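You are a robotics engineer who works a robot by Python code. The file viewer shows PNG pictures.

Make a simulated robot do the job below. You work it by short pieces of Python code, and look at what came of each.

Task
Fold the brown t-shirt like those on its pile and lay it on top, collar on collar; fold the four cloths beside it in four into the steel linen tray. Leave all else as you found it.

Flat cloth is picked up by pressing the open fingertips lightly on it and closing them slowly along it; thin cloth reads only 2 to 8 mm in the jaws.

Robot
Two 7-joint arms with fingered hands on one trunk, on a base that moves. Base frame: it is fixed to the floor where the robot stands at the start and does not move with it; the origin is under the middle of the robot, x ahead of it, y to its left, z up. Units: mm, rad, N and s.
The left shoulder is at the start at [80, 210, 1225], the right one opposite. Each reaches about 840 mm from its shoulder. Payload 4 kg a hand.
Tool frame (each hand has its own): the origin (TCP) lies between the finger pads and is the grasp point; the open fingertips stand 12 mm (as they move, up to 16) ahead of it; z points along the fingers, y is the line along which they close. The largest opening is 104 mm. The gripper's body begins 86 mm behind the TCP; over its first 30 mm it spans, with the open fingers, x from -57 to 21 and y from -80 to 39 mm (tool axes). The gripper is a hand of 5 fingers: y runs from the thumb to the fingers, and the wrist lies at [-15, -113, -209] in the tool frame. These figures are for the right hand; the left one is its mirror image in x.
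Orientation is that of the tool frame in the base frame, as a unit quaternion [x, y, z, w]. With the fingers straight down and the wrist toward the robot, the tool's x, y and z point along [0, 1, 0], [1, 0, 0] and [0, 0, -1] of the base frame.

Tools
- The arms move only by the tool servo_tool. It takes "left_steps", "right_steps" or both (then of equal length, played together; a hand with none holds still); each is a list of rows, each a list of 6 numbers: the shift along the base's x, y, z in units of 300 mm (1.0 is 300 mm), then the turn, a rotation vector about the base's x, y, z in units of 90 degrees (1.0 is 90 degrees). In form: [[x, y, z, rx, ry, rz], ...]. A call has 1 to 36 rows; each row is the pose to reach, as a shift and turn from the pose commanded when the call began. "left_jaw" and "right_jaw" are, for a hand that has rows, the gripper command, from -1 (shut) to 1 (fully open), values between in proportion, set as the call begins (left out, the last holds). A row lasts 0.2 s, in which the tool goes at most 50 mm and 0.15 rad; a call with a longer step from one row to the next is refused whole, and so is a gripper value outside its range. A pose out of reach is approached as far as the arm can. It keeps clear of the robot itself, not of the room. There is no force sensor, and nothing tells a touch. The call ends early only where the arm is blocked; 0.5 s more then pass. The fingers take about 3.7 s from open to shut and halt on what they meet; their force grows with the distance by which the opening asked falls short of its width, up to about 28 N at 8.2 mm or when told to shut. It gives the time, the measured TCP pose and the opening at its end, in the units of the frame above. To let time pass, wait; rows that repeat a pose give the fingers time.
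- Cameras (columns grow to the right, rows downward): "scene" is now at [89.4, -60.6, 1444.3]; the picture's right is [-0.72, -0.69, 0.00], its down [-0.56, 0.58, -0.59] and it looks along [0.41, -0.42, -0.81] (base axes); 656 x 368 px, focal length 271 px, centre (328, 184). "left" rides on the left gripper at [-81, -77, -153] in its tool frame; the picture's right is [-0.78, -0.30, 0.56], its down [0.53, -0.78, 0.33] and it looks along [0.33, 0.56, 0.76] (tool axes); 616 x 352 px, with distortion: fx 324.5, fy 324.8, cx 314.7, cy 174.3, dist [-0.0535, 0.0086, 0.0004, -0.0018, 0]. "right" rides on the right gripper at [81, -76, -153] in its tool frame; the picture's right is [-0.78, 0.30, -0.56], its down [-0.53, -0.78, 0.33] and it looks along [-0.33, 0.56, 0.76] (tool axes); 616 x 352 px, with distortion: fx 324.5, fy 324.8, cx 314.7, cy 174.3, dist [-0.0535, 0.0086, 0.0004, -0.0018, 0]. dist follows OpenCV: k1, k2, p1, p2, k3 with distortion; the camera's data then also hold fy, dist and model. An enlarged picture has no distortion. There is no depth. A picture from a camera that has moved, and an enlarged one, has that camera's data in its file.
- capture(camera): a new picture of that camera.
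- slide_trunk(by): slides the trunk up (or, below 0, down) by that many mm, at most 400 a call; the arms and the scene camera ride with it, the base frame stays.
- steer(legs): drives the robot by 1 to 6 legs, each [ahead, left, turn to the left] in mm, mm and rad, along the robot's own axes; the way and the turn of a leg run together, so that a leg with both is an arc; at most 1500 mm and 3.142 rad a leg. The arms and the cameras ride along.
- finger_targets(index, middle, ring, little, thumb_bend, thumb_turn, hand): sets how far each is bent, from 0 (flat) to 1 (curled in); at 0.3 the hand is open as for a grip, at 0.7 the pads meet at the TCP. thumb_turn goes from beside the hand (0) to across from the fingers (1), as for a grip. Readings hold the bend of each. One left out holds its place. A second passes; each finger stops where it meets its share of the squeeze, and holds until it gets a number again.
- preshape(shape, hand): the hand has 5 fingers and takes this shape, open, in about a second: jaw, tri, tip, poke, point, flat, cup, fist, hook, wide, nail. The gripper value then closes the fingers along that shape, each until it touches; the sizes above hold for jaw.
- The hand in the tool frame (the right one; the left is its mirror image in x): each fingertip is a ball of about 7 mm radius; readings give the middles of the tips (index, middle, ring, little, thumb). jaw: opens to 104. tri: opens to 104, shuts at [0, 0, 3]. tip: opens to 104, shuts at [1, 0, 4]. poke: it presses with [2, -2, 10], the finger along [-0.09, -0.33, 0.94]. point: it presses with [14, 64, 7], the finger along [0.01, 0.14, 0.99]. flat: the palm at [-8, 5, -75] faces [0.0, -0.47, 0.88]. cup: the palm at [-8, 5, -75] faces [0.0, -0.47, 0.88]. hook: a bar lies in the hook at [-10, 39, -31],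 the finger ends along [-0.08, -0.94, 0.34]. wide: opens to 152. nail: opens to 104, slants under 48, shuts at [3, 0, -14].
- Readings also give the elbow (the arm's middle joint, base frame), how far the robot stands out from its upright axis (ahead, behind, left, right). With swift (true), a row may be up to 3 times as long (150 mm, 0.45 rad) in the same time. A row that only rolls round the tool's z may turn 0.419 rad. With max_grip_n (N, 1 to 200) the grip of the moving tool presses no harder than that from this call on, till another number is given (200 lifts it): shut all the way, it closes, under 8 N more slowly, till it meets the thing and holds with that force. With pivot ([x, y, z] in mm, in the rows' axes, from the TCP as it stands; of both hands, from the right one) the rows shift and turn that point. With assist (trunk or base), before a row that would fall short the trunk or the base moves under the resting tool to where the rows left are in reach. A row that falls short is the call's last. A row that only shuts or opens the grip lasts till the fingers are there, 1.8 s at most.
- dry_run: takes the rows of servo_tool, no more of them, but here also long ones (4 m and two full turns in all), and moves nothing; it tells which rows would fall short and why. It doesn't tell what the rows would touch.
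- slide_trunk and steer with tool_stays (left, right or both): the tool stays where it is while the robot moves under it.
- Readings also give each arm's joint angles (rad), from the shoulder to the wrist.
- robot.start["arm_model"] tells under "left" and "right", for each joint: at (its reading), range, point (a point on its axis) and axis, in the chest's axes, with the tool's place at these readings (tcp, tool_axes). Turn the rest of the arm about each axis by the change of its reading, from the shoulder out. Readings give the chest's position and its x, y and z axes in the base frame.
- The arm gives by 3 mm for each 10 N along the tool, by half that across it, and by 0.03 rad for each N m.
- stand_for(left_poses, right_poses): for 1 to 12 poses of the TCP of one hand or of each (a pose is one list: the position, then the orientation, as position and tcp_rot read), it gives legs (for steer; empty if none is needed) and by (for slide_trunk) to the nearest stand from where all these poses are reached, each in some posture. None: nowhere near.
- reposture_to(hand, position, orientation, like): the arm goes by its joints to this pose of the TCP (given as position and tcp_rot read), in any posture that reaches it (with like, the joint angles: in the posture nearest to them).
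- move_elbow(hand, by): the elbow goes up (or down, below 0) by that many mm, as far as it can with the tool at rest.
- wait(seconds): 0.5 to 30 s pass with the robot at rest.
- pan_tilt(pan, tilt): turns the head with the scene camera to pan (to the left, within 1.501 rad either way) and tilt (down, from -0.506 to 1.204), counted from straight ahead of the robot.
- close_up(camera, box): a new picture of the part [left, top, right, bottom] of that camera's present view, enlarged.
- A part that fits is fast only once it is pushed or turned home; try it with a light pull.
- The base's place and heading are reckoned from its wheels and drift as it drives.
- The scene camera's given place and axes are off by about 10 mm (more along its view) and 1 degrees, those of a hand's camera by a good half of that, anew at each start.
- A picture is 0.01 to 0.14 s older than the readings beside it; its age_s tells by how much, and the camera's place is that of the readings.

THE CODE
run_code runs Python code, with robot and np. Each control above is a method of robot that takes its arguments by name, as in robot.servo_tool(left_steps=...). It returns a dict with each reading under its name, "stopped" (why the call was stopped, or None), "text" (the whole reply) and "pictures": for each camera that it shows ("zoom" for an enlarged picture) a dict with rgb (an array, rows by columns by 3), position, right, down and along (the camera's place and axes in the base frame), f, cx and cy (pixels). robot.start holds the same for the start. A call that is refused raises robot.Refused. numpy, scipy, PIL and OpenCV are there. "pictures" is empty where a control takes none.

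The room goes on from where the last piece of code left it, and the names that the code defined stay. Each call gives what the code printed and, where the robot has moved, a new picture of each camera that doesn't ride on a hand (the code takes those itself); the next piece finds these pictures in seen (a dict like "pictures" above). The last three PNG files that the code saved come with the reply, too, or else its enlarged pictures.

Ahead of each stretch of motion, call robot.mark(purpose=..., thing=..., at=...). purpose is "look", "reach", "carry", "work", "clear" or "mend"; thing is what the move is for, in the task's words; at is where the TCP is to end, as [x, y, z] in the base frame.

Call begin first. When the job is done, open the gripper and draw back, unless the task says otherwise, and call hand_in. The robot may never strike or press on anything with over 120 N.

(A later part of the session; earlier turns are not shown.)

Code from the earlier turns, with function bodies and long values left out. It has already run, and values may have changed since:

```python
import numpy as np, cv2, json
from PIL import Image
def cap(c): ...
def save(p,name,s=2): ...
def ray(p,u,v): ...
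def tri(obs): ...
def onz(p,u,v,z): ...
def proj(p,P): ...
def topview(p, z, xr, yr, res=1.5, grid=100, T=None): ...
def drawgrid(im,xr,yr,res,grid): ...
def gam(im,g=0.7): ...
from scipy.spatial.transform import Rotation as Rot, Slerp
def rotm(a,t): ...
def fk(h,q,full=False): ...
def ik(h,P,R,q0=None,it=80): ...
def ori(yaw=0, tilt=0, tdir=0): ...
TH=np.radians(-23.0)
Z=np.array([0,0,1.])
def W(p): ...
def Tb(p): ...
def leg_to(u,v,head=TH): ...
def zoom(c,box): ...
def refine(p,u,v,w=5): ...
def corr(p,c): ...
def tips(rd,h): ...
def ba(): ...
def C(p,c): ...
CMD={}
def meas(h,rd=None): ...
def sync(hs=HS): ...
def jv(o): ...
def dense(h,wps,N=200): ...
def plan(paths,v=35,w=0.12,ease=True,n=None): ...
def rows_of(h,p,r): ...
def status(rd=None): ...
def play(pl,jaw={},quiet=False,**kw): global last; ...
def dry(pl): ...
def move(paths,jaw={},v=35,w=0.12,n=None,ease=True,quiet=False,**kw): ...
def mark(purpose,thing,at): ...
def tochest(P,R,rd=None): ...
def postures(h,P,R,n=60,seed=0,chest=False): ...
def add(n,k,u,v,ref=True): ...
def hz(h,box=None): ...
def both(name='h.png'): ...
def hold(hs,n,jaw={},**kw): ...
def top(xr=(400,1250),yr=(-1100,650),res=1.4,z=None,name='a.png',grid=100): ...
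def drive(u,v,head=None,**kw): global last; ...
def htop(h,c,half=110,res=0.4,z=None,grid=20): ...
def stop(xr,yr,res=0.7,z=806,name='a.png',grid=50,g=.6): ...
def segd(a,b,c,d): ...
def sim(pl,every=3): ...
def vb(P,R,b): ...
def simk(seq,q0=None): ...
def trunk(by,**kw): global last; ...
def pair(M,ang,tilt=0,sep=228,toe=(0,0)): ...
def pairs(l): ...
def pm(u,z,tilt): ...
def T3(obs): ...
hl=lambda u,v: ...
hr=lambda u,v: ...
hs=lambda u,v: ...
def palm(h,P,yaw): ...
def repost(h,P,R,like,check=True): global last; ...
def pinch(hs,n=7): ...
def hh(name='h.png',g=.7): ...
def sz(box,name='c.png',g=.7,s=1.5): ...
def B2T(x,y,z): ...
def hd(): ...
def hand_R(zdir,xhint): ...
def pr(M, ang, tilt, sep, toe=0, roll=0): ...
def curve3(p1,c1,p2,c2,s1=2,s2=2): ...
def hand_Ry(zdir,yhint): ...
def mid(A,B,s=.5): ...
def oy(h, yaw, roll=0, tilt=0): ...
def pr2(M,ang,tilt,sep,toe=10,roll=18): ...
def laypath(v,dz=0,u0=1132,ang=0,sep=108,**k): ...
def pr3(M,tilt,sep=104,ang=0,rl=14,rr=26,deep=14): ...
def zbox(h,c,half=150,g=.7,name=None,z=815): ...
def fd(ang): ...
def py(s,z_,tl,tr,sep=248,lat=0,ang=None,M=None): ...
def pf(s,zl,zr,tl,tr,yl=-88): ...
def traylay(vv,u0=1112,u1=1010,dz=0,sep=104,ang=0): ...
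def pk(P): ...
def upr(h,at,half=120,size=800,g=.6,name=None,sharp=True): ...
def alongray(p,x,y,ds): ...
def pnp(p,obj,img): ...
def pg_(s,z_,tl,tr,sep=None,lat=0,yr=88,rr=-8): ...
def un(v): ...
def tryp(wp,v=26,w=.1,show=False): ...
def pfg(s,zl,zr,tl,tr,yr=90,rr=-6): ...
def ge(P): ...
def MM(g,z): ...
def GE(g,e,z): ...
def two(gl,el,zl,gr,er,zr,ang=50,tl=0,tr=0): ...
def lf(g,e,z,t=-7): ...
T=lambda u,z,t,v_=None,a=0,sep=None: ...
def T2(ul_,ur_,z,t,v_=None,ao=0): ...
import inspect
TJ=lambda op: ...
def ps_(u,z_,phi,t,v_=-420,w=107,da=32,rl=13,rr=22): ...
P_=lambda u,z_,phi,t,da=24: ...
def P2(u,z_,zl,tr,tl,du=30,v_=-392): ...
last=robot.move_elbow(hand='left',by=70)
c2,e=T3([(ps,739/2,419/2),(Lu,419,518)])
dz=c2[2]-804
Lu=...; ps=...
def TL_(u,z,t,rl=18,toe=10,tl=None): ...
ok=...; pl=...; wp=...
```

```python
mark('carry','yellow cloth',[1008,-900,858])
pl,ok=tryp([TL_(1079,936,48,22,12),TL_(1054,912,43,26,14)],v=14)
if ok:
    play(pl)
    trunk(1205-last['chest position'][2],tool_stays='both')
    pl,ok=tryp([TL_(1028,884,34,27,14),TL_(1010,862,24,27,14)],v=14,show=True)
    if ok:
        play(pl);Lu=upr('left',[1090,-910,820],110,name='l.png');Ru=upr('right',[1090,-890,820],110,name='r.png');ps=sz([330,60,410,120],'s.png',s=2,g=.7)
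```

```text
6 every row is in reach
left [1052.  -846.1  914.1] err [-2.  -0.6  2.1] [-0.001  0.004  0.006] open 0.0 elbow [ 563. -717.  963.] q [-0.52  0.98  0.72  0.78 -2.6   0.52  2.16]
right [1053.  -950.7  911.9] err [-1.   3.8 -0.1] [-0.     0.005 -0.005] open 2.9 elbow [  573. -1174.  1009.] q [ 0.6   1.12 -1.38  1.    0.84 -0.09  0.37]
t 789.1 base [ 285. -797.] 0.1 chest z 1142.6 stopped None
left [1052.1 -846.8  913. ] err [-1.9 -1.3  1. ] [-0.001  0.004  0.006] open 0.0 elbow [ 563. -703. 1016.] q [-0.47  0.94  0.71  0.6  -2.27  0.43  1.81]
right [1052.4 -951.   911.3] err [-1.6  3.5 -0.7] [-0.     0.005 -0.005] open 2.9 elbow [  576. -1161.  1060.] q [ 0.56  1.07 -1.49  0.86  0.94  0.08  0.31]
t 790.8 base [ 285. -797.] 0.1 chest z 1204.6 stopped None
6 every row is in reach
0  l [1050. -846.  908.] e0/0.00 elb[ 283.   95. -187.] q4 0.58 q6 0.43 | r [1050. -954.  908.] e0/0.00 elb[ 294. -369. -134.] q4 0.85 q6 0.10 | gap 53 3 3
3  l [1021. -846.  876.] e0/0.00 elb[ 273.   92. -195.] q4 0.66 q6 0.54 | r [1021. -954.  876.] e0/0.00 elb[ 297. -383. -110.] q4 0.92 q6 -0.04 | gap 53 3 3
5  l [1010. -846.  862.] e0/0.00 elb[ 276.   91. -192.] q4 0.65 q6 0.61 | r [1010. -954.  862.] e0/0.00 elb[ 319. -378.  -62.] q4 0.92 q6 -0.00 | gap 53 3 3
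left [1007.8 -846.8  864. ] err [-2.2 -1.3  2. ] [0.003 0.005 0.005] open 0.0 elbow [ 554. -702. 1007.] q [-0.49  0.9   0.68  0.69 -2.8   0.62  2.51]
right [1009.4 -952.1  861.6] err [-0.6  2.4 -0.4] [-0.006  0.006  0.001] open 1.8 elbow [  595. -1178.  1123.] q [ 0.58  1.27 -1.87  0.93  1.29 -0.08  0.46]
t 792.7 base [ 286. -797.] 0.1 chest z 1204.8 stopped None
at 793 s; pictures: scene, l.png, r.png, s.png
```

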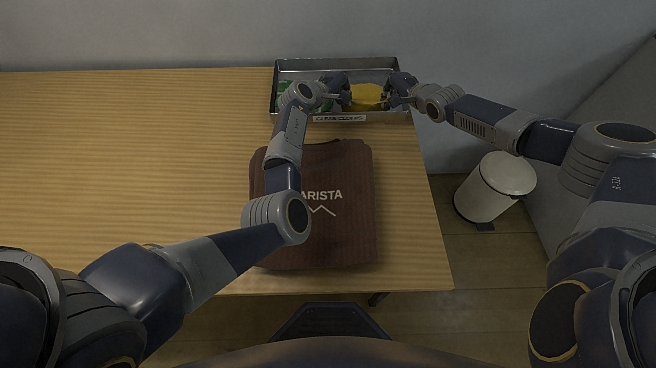

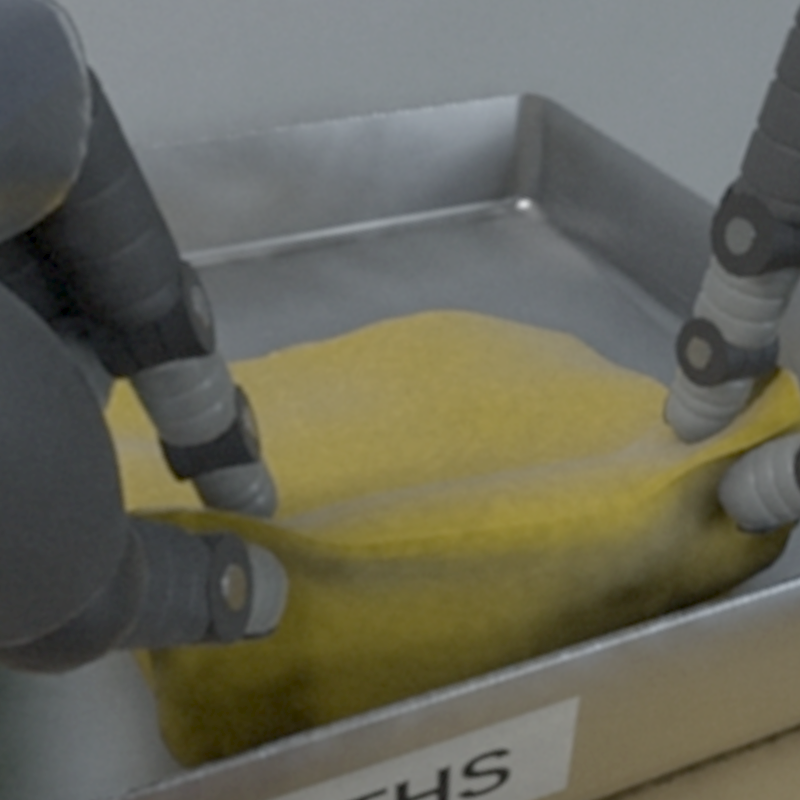

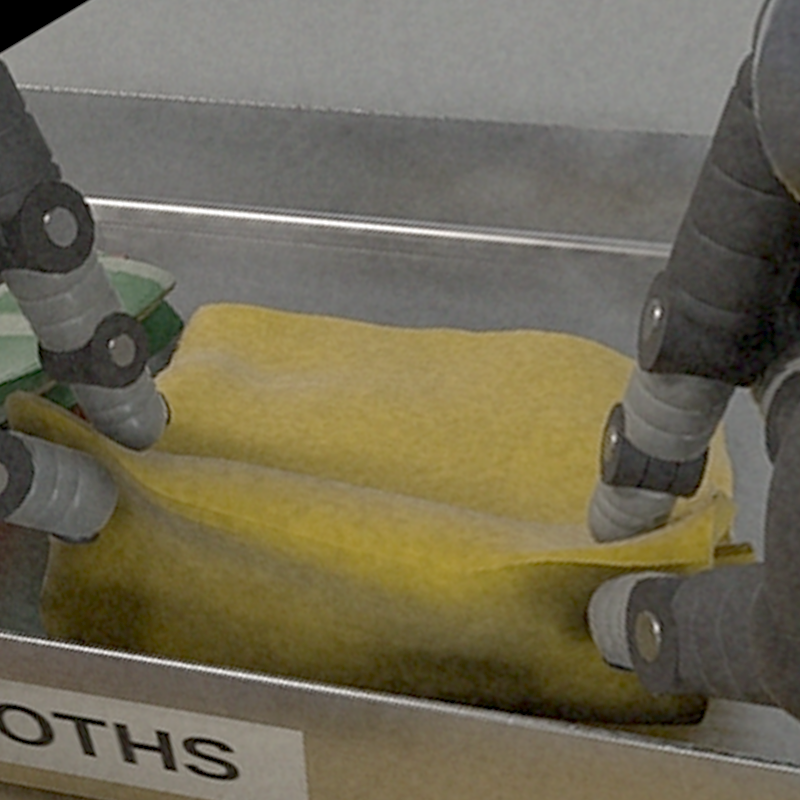

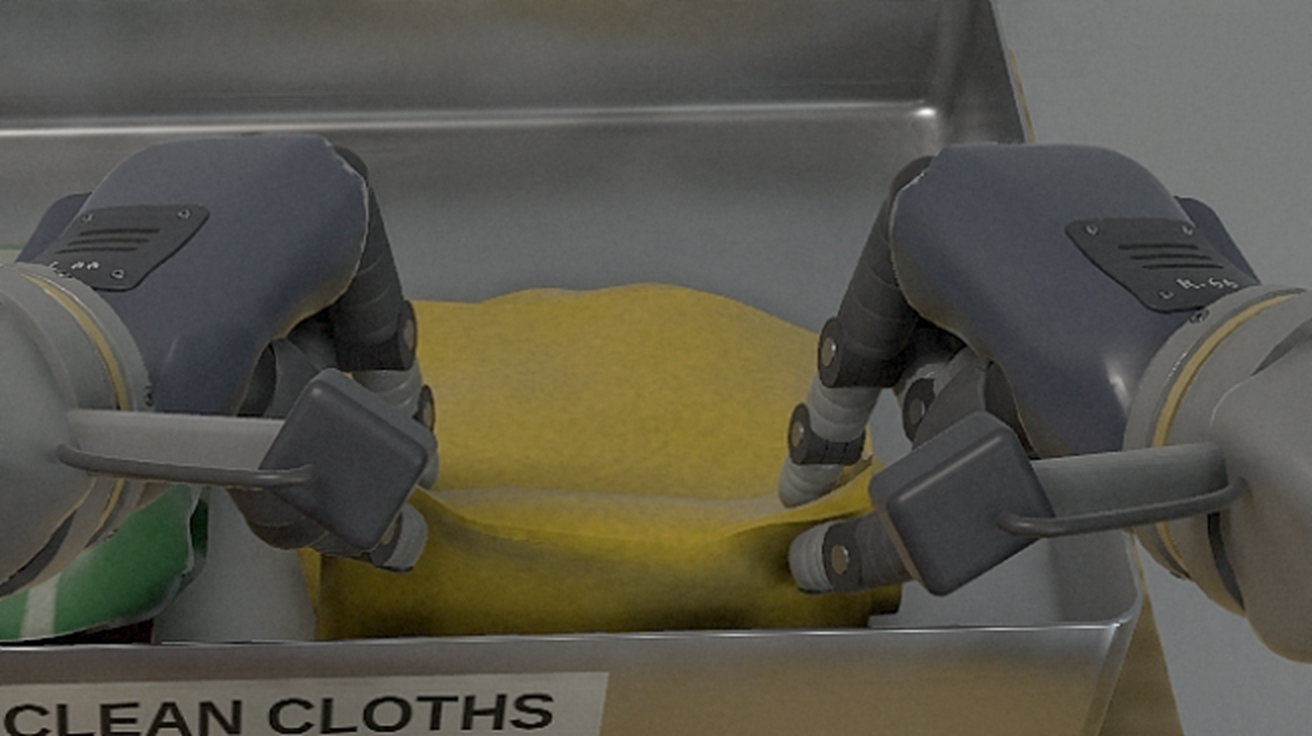

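```python
print('far edge L vs R');curve3(Lu,[(250,360),(330,339),(400,317),(440,310),(500,322),(570,336)],Ru,[(205,305),(260,307),(330,320),(420,330),(500,332),(560,333),(600,345),(635,360)],1,1)
print('far edge S vs R');curve3(ps,[(430,301),(480,302),(540,289),(650,283),(740,303)],Ru,[(205,305),(260,307),(330,320),(420,330),(500,332),(560,333),(600,345),(635,360)],2,1)
for a in [(430,301),(540,289),(650,283),(740,303),(815,332)]: print(a,[Tb(onz(ps,a[0]/2,a[1]/2,z_)).round(0).tolist() for z_ in (815,830)])
print(Tb(onz(Ru,205,305,822)).round(0),Tb(onz(Lu,572,336,812)).round(0))
```

```text
far edge L vs R
(250, 360) [([1749.0, -990.3, 418.5], 0.7)]
(330, 339) [([1023.8, -872.5, 885.8], 0.0), ([1045.4, -878.5, 872.1], 0.0), ([1104.8, -895.0, 834.2], 0.0), ([1324.3, -955.6, 694.8], 0.1)]
(400, 317) [([1118.1, -920.2, 828.8], 0.0), ([1161.5, -935.9, 801.8], 0.0)]
(440, 310) [([1091.3, -921.8, 845.5], 0.0), ([1126.8, -936.3, 823.3], 0.0)]
(500, 322) [([1117.4, -952.1, 822.7], 1.4)]
(570, 336) [([1071.1, -949.0, 848.7], 4.6)]
far edge S vs R
(430, 301) [([1117.7, -862.1, 825.6], 0.0)]
(480, 302) [([1114.6, -875.3, 827.7], 0.1)]
(540, 289) [([1134.4, -893.6, 815.9], 0.0)]
(650, 283) [([1128.2, -922.4, 823.0], 0.1)]
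(740, 303) [([1106.6, -943.4, 834.2], 0.0)]
(430, 301) [[1131.0, -863.0, 815.0], [1112.0, -862.0, 830.0]]
(540, 289) [[1136.0, -894.0, 815.0], [1117.0, -891.0, 830.0]]
(650, 283) [[1138.0, -924.0, 815.0], [1120.0, -921.0, 830.0]]
(740, 303) [[1130.0, -948.0, 815.0], [1112.0, -944.0, 830.0]]
(815, 332) [[1118.0, -968.0, 815.0], [1100.0, -963.0, 830.0]]
[1123. -820.  822.] [1116. -977.  812.]
at 793 s; pictures: none, as the robot has not moved
```

```python
mark('clear','yellow cloth',[950,-880,980])
pl,ok=tryp([TL_(1009,870,22,28,14)],v=2)
move(pairs([TL_(1009,870,22,28,14)]),{'left':46,'right':46},n=8,ease=False)
Lu=upr('left',[1050,-910,830],110,name='l.png');Ru=upr('right',[1050,-890,830],110,name='r.png');ps=sz([330,60,410,120],'s.png',s=2,g=.7)
```

```text
5 every row is in reach
left [1007.4 -846.6  872.1] err [-1.6 -1.1  2.1] [-0.005  0.005  0.005] open 47.5 elbow [ 560. -702. 1012.] q [-0.48  0.92  0.68  0.69 -2.82  0.67  2.56]
right [1007.9 -951.1  869.1] err [-1.1  3.4 -0.9] [-0.001 -0.001  0.004] open 47.5 elbow [  601. -1178.  1141.] q [ 0.57  1.33 -1.93  0.94  1.48 -0.09  0.36]
t 795.4 base [ 285. -797.] 0.1 chest z 1205.0 stopped None
at 795 s; pictures: scene, l.png, r.png, s.png
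```

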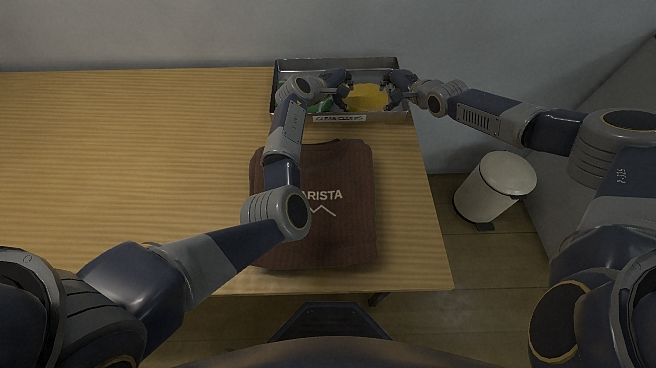

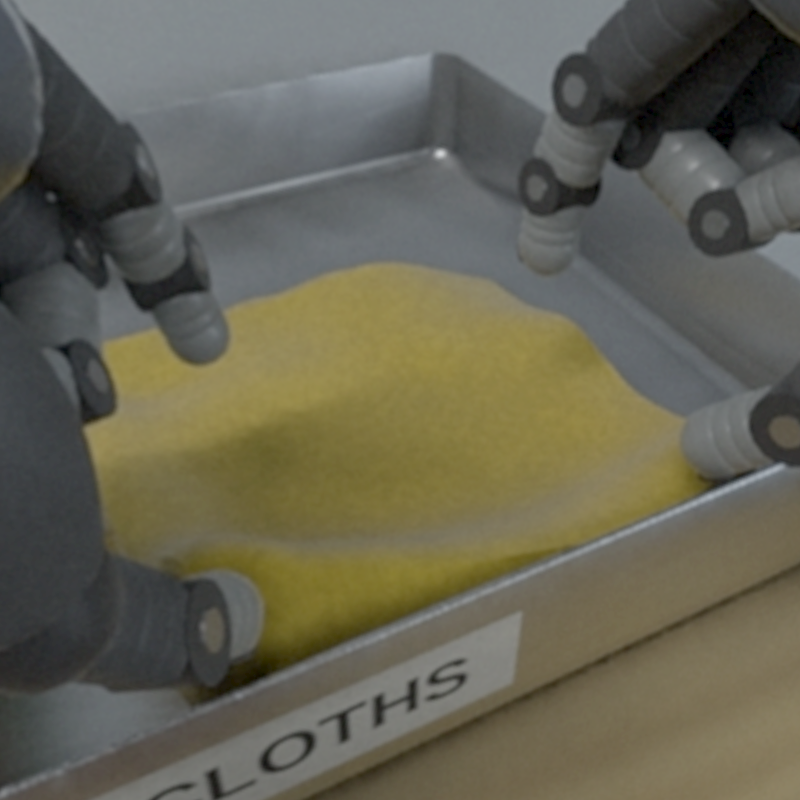

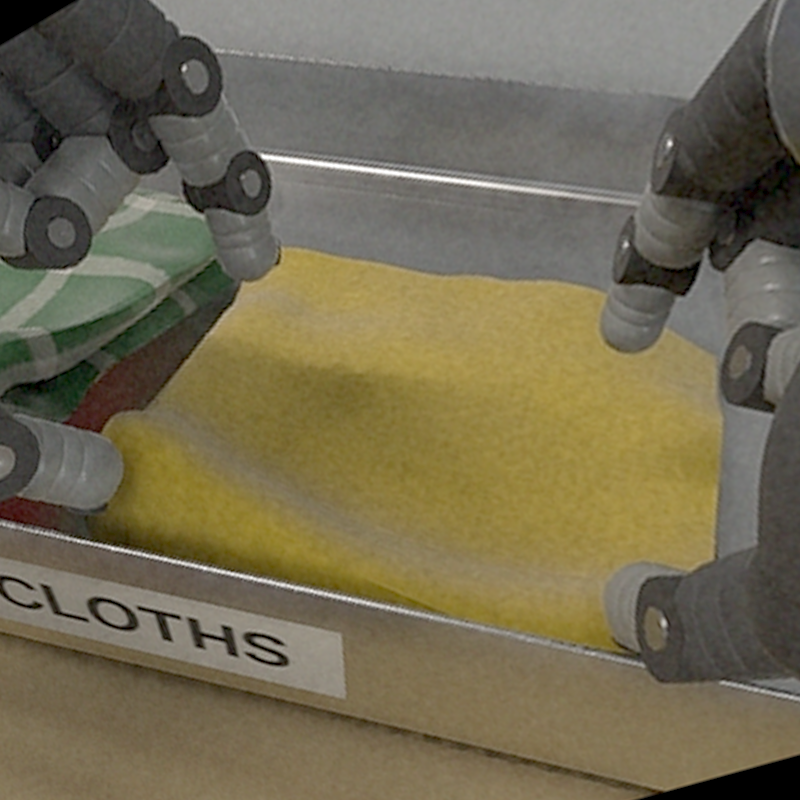

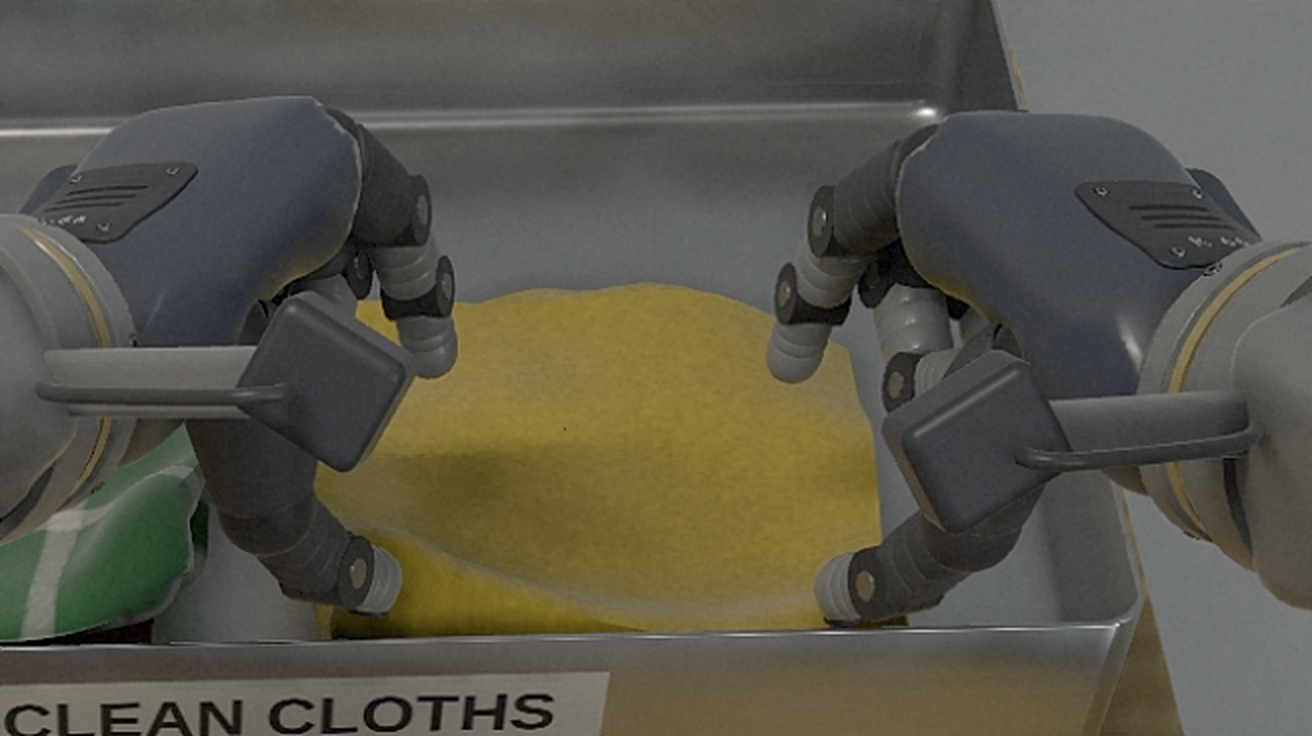

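```python
Lc,Rc=CMD['left'][0],CMD['right'][0]
OLx=lambda t,rl,toe=16:rotm([0,1,0],-np.radians(t))@oy('left',-toe,rl)
finR=(np.array([975,-965,990.]),rotm([0,1,0],-np.radians(12))@oy('right',8,12))
pl=plan({'left':[(Lc+[-8,3,14],OLx(23,30)),(Lc+[-20,10,50],OLx(25,33,20)),(Lc+[-32,25,118],OLx(27,36,26))],'right':[Rc+[-6,-1,14],Rc+[-18,-4,50],finR]},v=22)
r=dry(pl);sim(pl,3)
if 'every row is in reach' in r['text']:
    play(pl);q=stop((900,1240),(-1060,-580),0.5,z=820);Lu=upr('left',[1060,-910,820],110,name='l.png');Ru=upr('right',[1060,-900,820],120,name='r.png')
```

```text
7 rows: every row is in reach
left fingertips at the last pose, as now bent (base frame): [[593.0, -1161.0, 999.0], [585.0, -1105.0, 1025.0], [597.0, -1091.0, 1024.0], [606.0, -1082.0, 1025.0], [559.0, -1117.0, 975.0]]
right fingertips at the last pose, as now bent (base frame): [[551.0, -1273.0, 992.0], [504.0, -1279.0, 1033.0], [496.0, -1294.0, 1037.0], [491.0, -1306.0, 1041.0], [492.0, -1257.0, 980.0]]
0  l [1004. -844.  878.] e0/0.00 elb[ 278.   97. -193.] q4 0.70 q6 0.71 | r [1005. -955.  878.] e0/0.00 elb[ 313. -387.  -59.] q4 0.97 q6 -0.10 | gap 55 3 3
3  l [ 985. -832.  939.] e0/0.00 elb[ 281.  100. -191.] q4 0.89 q6 0.98 | r [ 986. -960.  939.] e0/0.00 elb[ 297. -413.  -27.] q4 1.17 q6 -0.31 | gap 73 3 3
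6  l [ 977. -820.  988.] e0/0.00 elb[ 296.  104. -177.] q4 0.95 q6 1.16 | r [ 975. -965.  990.] e0/0.00 elb[ 301. -410.   21.] q4 1.22 q6 -0.54 | gap 89 3 3
left [ 974.6 -821.5  990.7] err [-2.4 -1.   2.7] [0.003 0.004 0.005] open 47.3 elbow [ 576. -684. 1020.] q [-0.39  0.96  0.55  0.98 -2.68  1.16  2.54]
right [ 972.2 -959.4  990.2] err [-2.8  5.6  0.2] [0.001 0.004 0.002] open 47.7 elbow [  585. -1207.  1216.] q [ 0.67  1.59 -1.74  1.24  1.32 -0.59  0.66]
t 797.2 base [ 285. -797.] 0.1 chest z 1205.3 stopped None
at 797 s; pictures: scene, a.png, l.png, r.png
```

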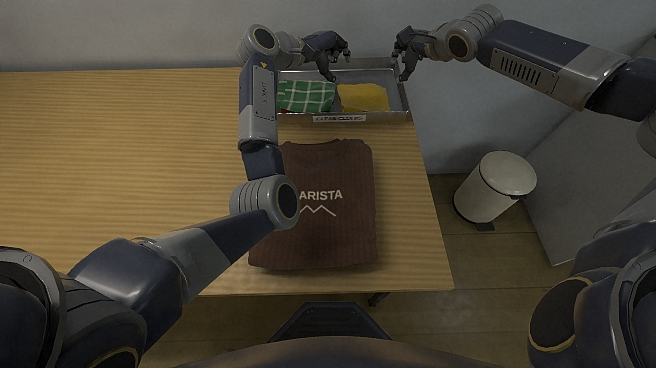

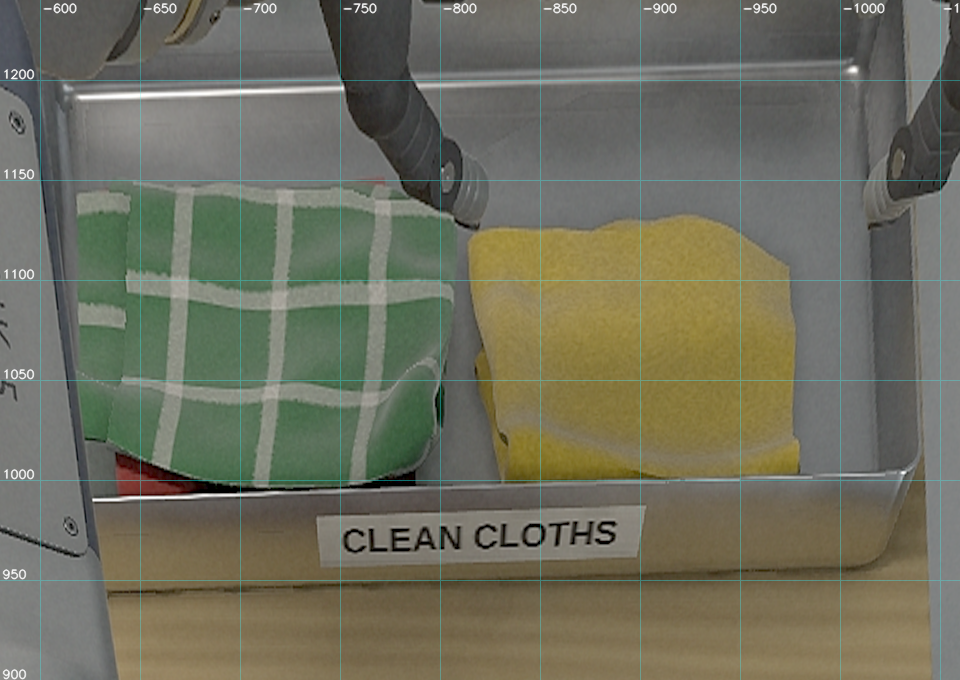

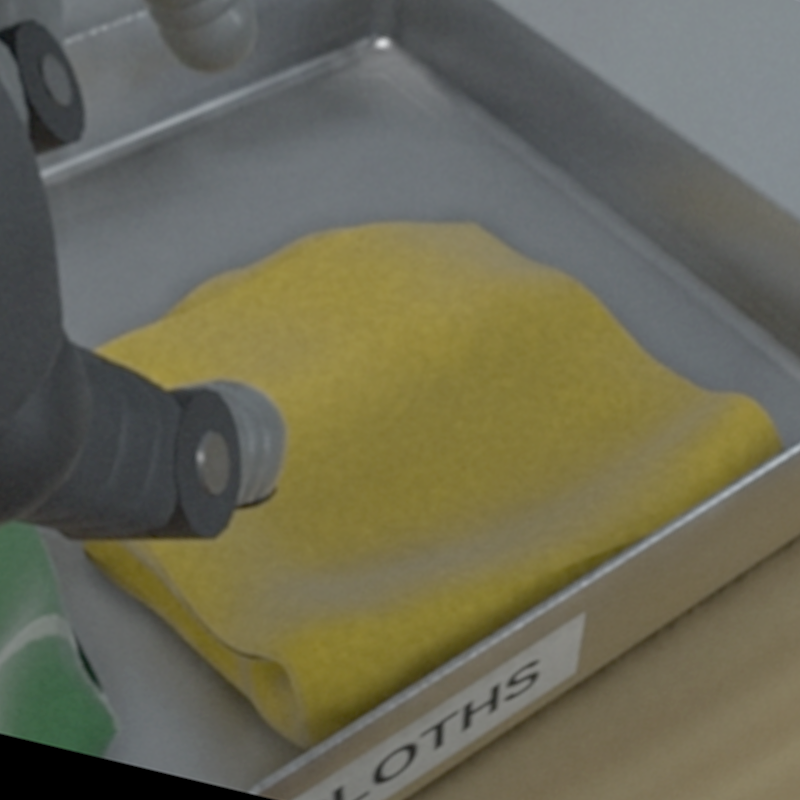

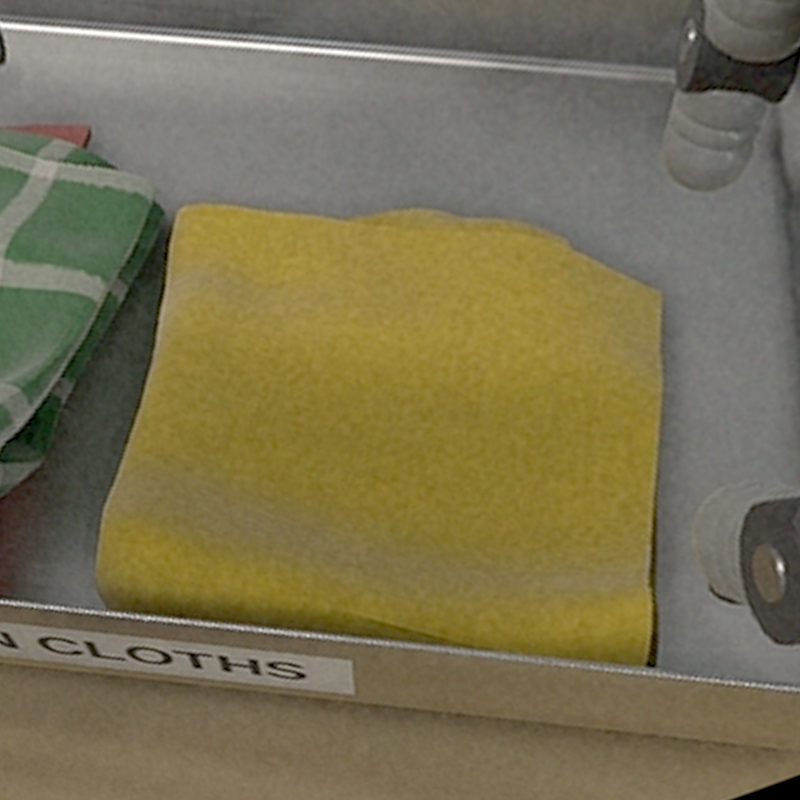

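```python
Lu=upr('left',[1070,-830,820],60,name='l.png',g=.7);ps=sz([325,75,400,120],'s.png',s=2,g=.8)
mark('reach','blue cloth',[830,575,850])
trunk(1255-last['chest position'][2])
drive(240,380,0)
q=stop((740,1140),(380,780),0.5,z=815)
```

```text
left [ 974.9 -821.5 1039.1] err [-2.4 -1.   2.7] [0.003 0.004 0.007] open 47.3 elbow [ 577. -685. 1070.] q [-0.39  0.96  0.56  0.98 -2.68  1.16  2.53]
right [ 973.  -960.2 1038.8] err [-2.8  5.6  0.2] [-0.006  0.004  0.001] open 47.7 elbow [  586. -1207.  1267.] q [ 0.67  1.6  -1.75  1.24  1.33 -0.58  0.66]
t 798.4 base [ 285. -797.] 0.1 chest z 1254.2 stopped None
left [ 933.6  337.2 1039.5] err [-2.4 -1.   2.7] [0.001 0.004 0.007] open 47.3 elbow [ 535.  473. 1070.] q [-0.39  0.97  0.56  0.98 -2.68  1.16  2.53]
right [ 931.1  198.3 1039.6] err [-2.8  5.6  0.2] [-0.009  0.003  0.001] open 47.7 elbow [ 544.  -50. 1267.] q [ 0.67  1.6  -1.75  1.24  1.32 -0.59  0.66]
t 804.2 base [245. 361.] 0.5 chest z 1254.2 stopped None
at 804 s; pictures: scene, l.png, s.png, a.png
```

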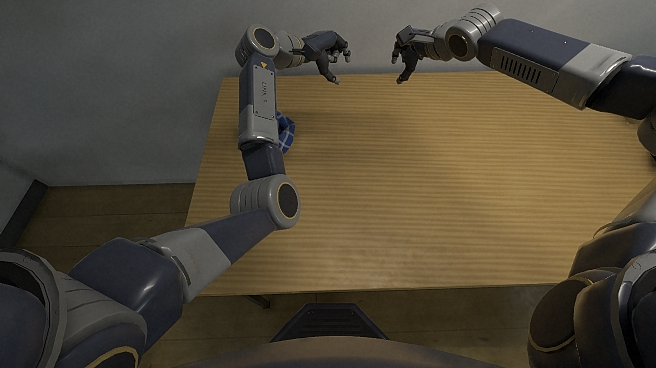

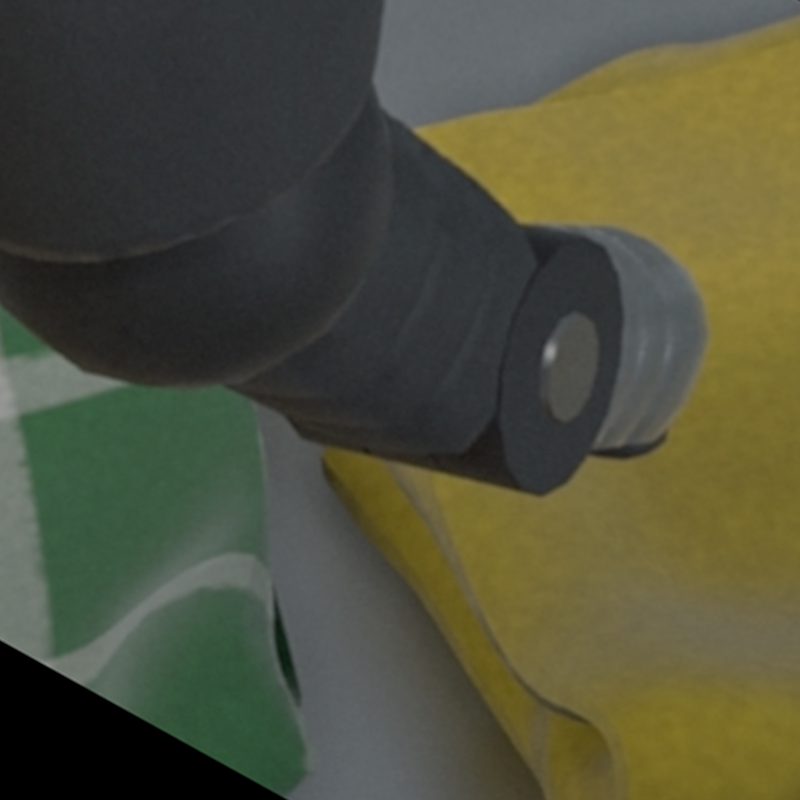

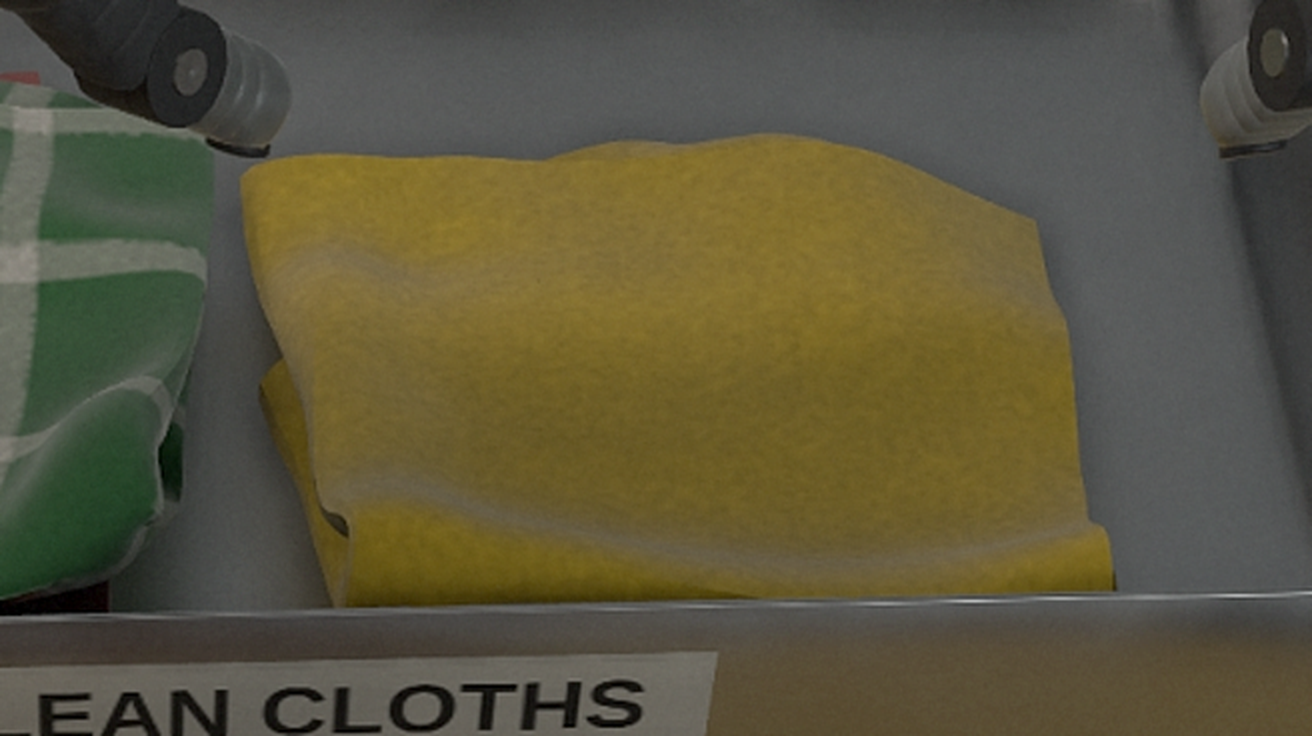

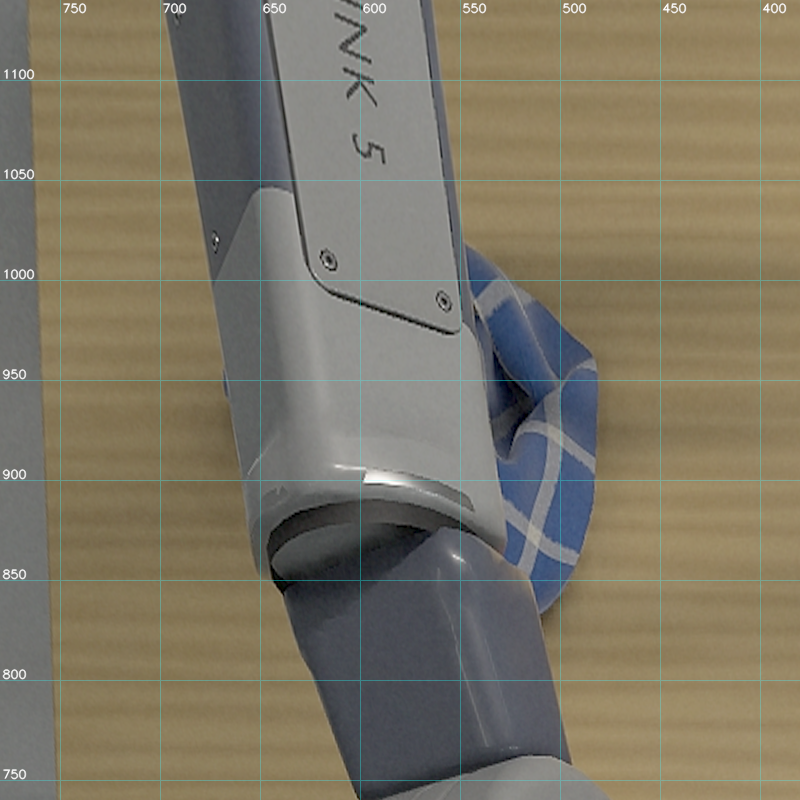

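```python
def repo(h,P,R,like):
    global last
    Rb=rotm(Z,TH)@R
    last=robot.reposture_to(hand=h,position=W(P).tolist(),orientation=Rot.from_matrix(Rb).as_quat().tolist(),like=like)
    CMD[h]=(np.array(P,float),R);status()
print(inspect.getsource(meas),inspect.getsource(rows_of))
m=meas('left');print(Rot.from_matrix(rotm(Z,TH)@m[1]).as_quat().round(3),last['left_tcp_rot'] if 'left_tcp_rot' in last else [k for k in last if 'rot' in k])
```

```text
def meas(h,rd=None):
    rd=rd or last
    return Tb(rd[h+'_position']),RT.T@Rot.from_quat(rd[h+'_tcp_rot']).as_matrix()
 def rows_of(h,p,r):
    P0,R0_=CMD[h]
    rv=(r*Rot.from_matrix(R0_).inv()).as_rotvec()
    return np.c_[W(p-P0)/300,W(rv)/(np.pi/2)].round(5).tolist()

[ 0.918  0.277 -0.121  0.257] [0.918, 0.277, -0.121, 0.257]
at 804 s; pictures: none, as the robot has not moved
```

```python
PLr=np.array([730,680,1000.]);RLr=oy('left',-15,8,15)
mark('reach','blue cloth',PLr)
repo('left',PLr,RLr,[0.0,0.5,0.0,1.8,0.2,-1.4,0.0])
q=stop((740,1140),(380,780),0.5,z=815);Lu=upr('left',[920,570,815],150,name='l.png');ps=sz([215,85,315,170],'s.png',s=2,g=.7)
```

```text
left [ 729.6  679.7 1000.3] err [-0.4 -0.3  0.3] [-0.004  0.001 -0.001] open 47.2 elbow [404. 625. 971.] q [ 0.58  0.41  0.06  1.82  0.74 -1.64 -0.6 ]
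right [ 930.8  197.3 1039.7] err [-3.2  4.6  0.3] [-0.008  0.005  0.002] open 47.7 elbow [ 545.  -49. 1267.] q [ 0.67  1.6  -1.75  1.24  1.33 -0.59  0.66]
t 809.4 base [245. 361.] 0.5 chest z 1253.8 stopped None
at 809 s; pictures: scene, a.png, l.png, s.png
```

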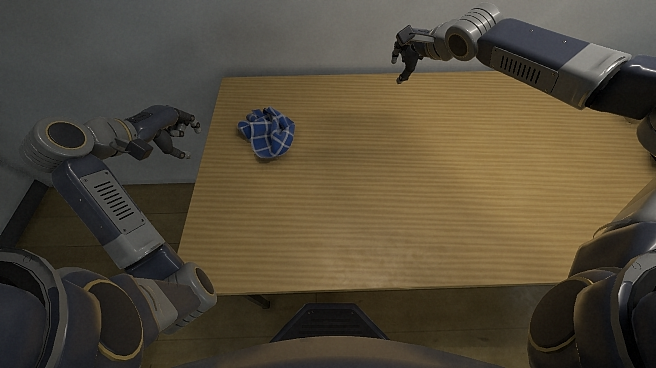

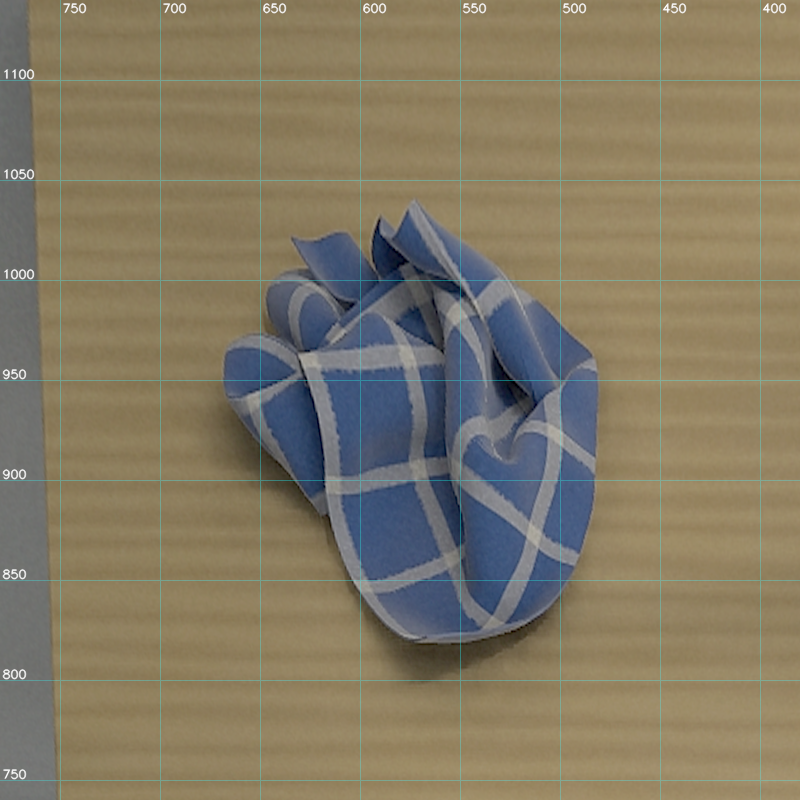

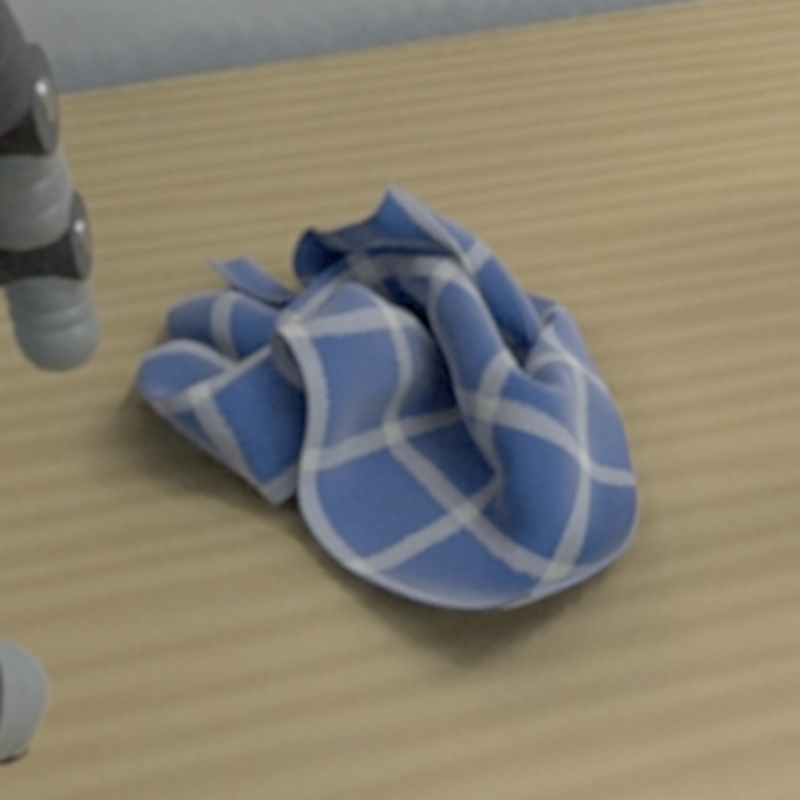

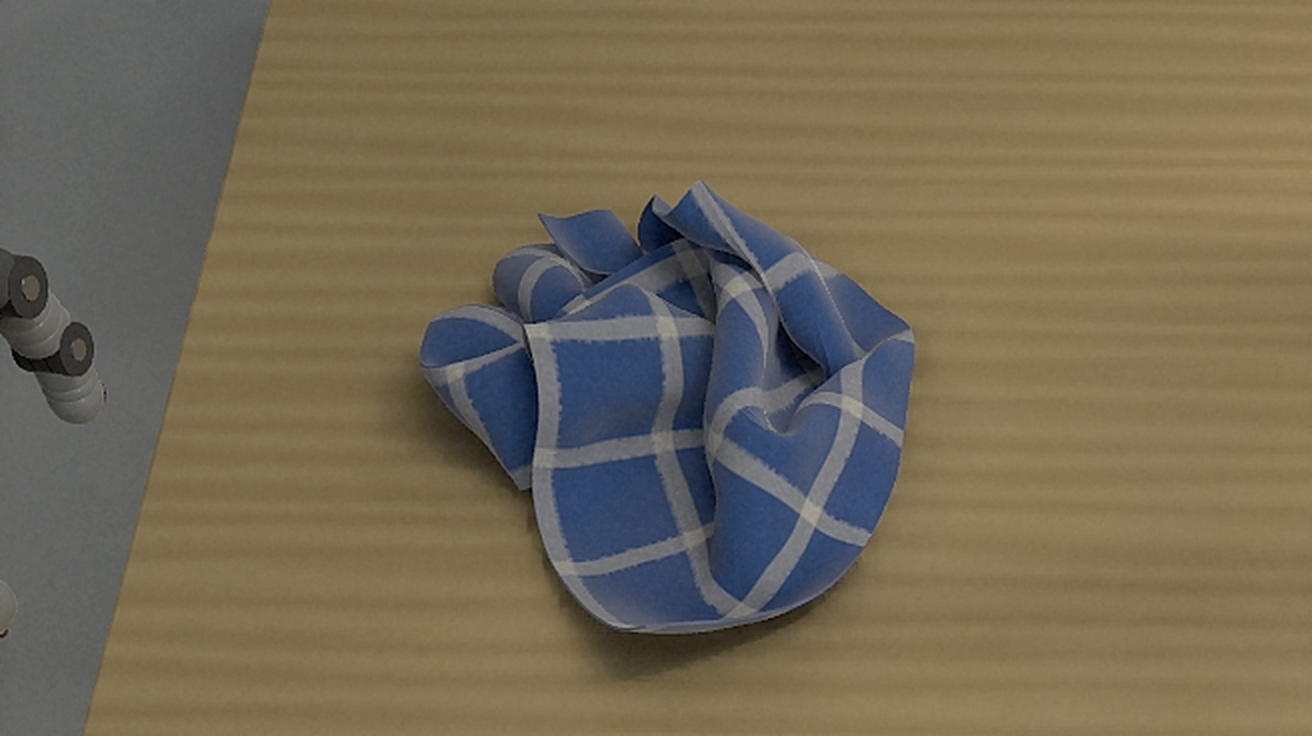

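```python
p0=C(cap('right'),'right');print(proj(p0,W(np.array([[1020,570,840.],[820,575,830]]))).round(),Tb(np.array(p0['position'])))
ps=sz([245,102,300,136],'s.png',s=2,g=.6);Lu=upr('left',[1000,570,830],70,name='l.png',g=.55)
Image.fromarray(gam(p0['rgb'],.6)).resize((1232,704),Image.LANCZOS).save('r.png')
```

```text
[[ -20.   67.]
 [-364.  183.]] [ 825.142  230.934 1177.191]
at 809 s; pictures: s.png, l.png, r.png
```

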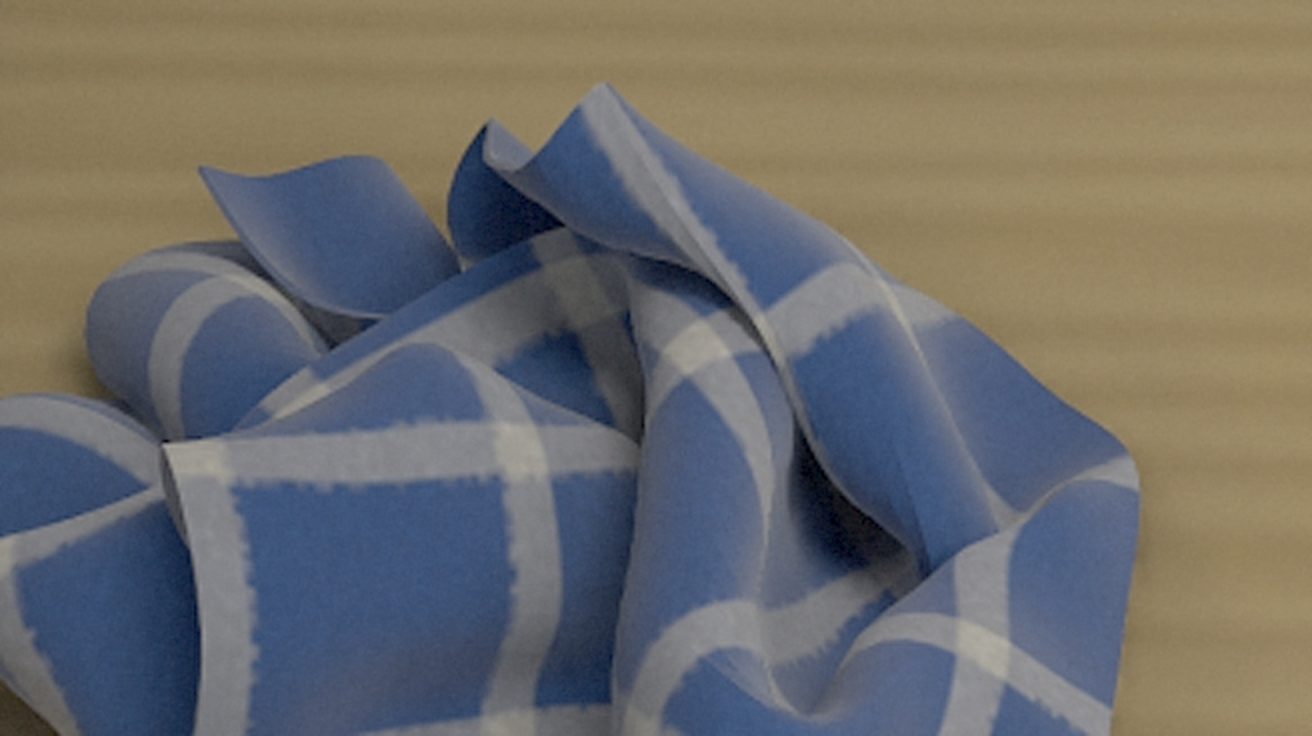

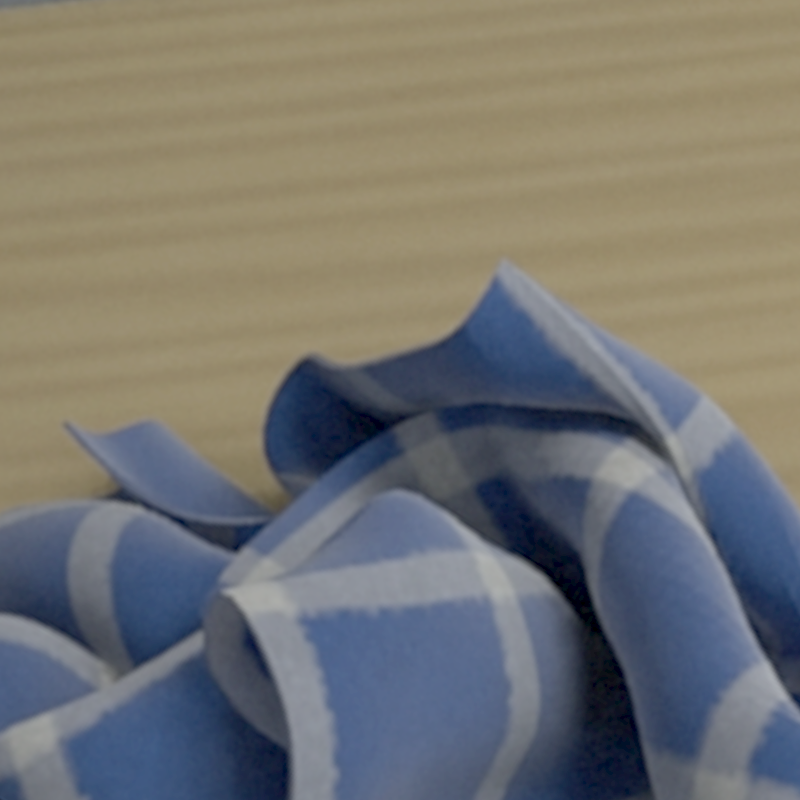

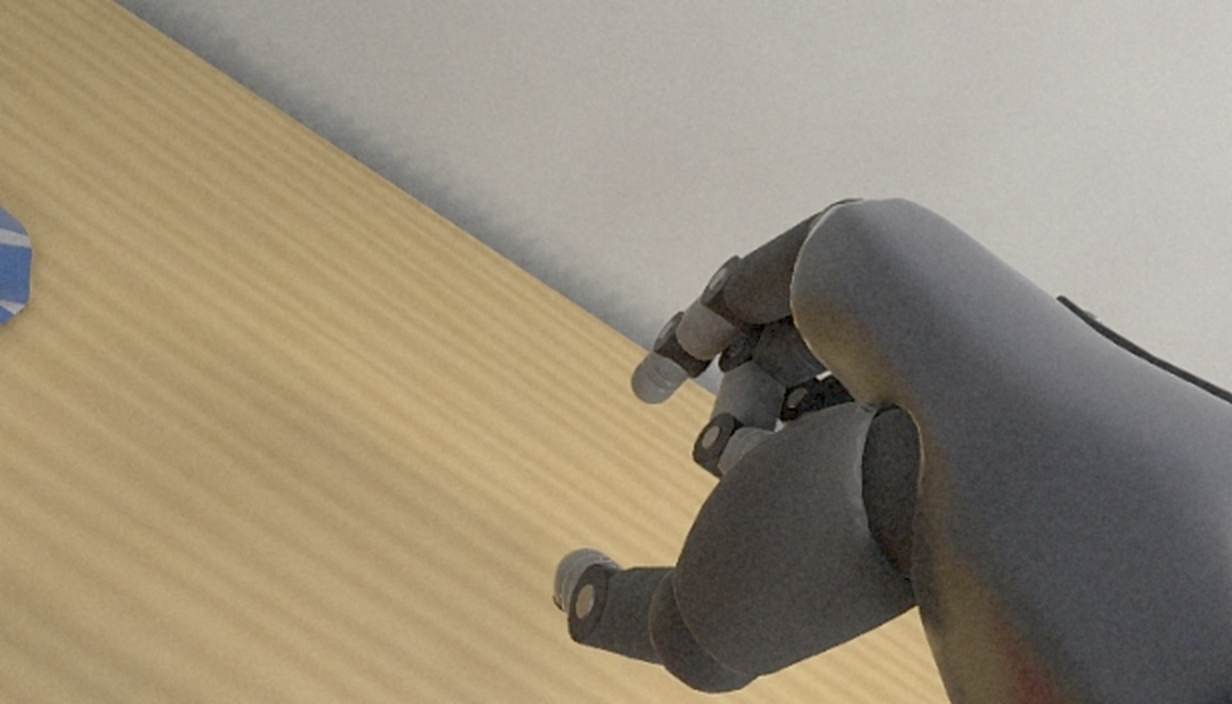

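```python
ps=sz([245,140,290,166],'s.png',s=2,g=.6);Lu=upr('left',[820,570,830],55,name='l.png',g=.55)
```

```text
at 809 s; pictures: s.png, l.png
```

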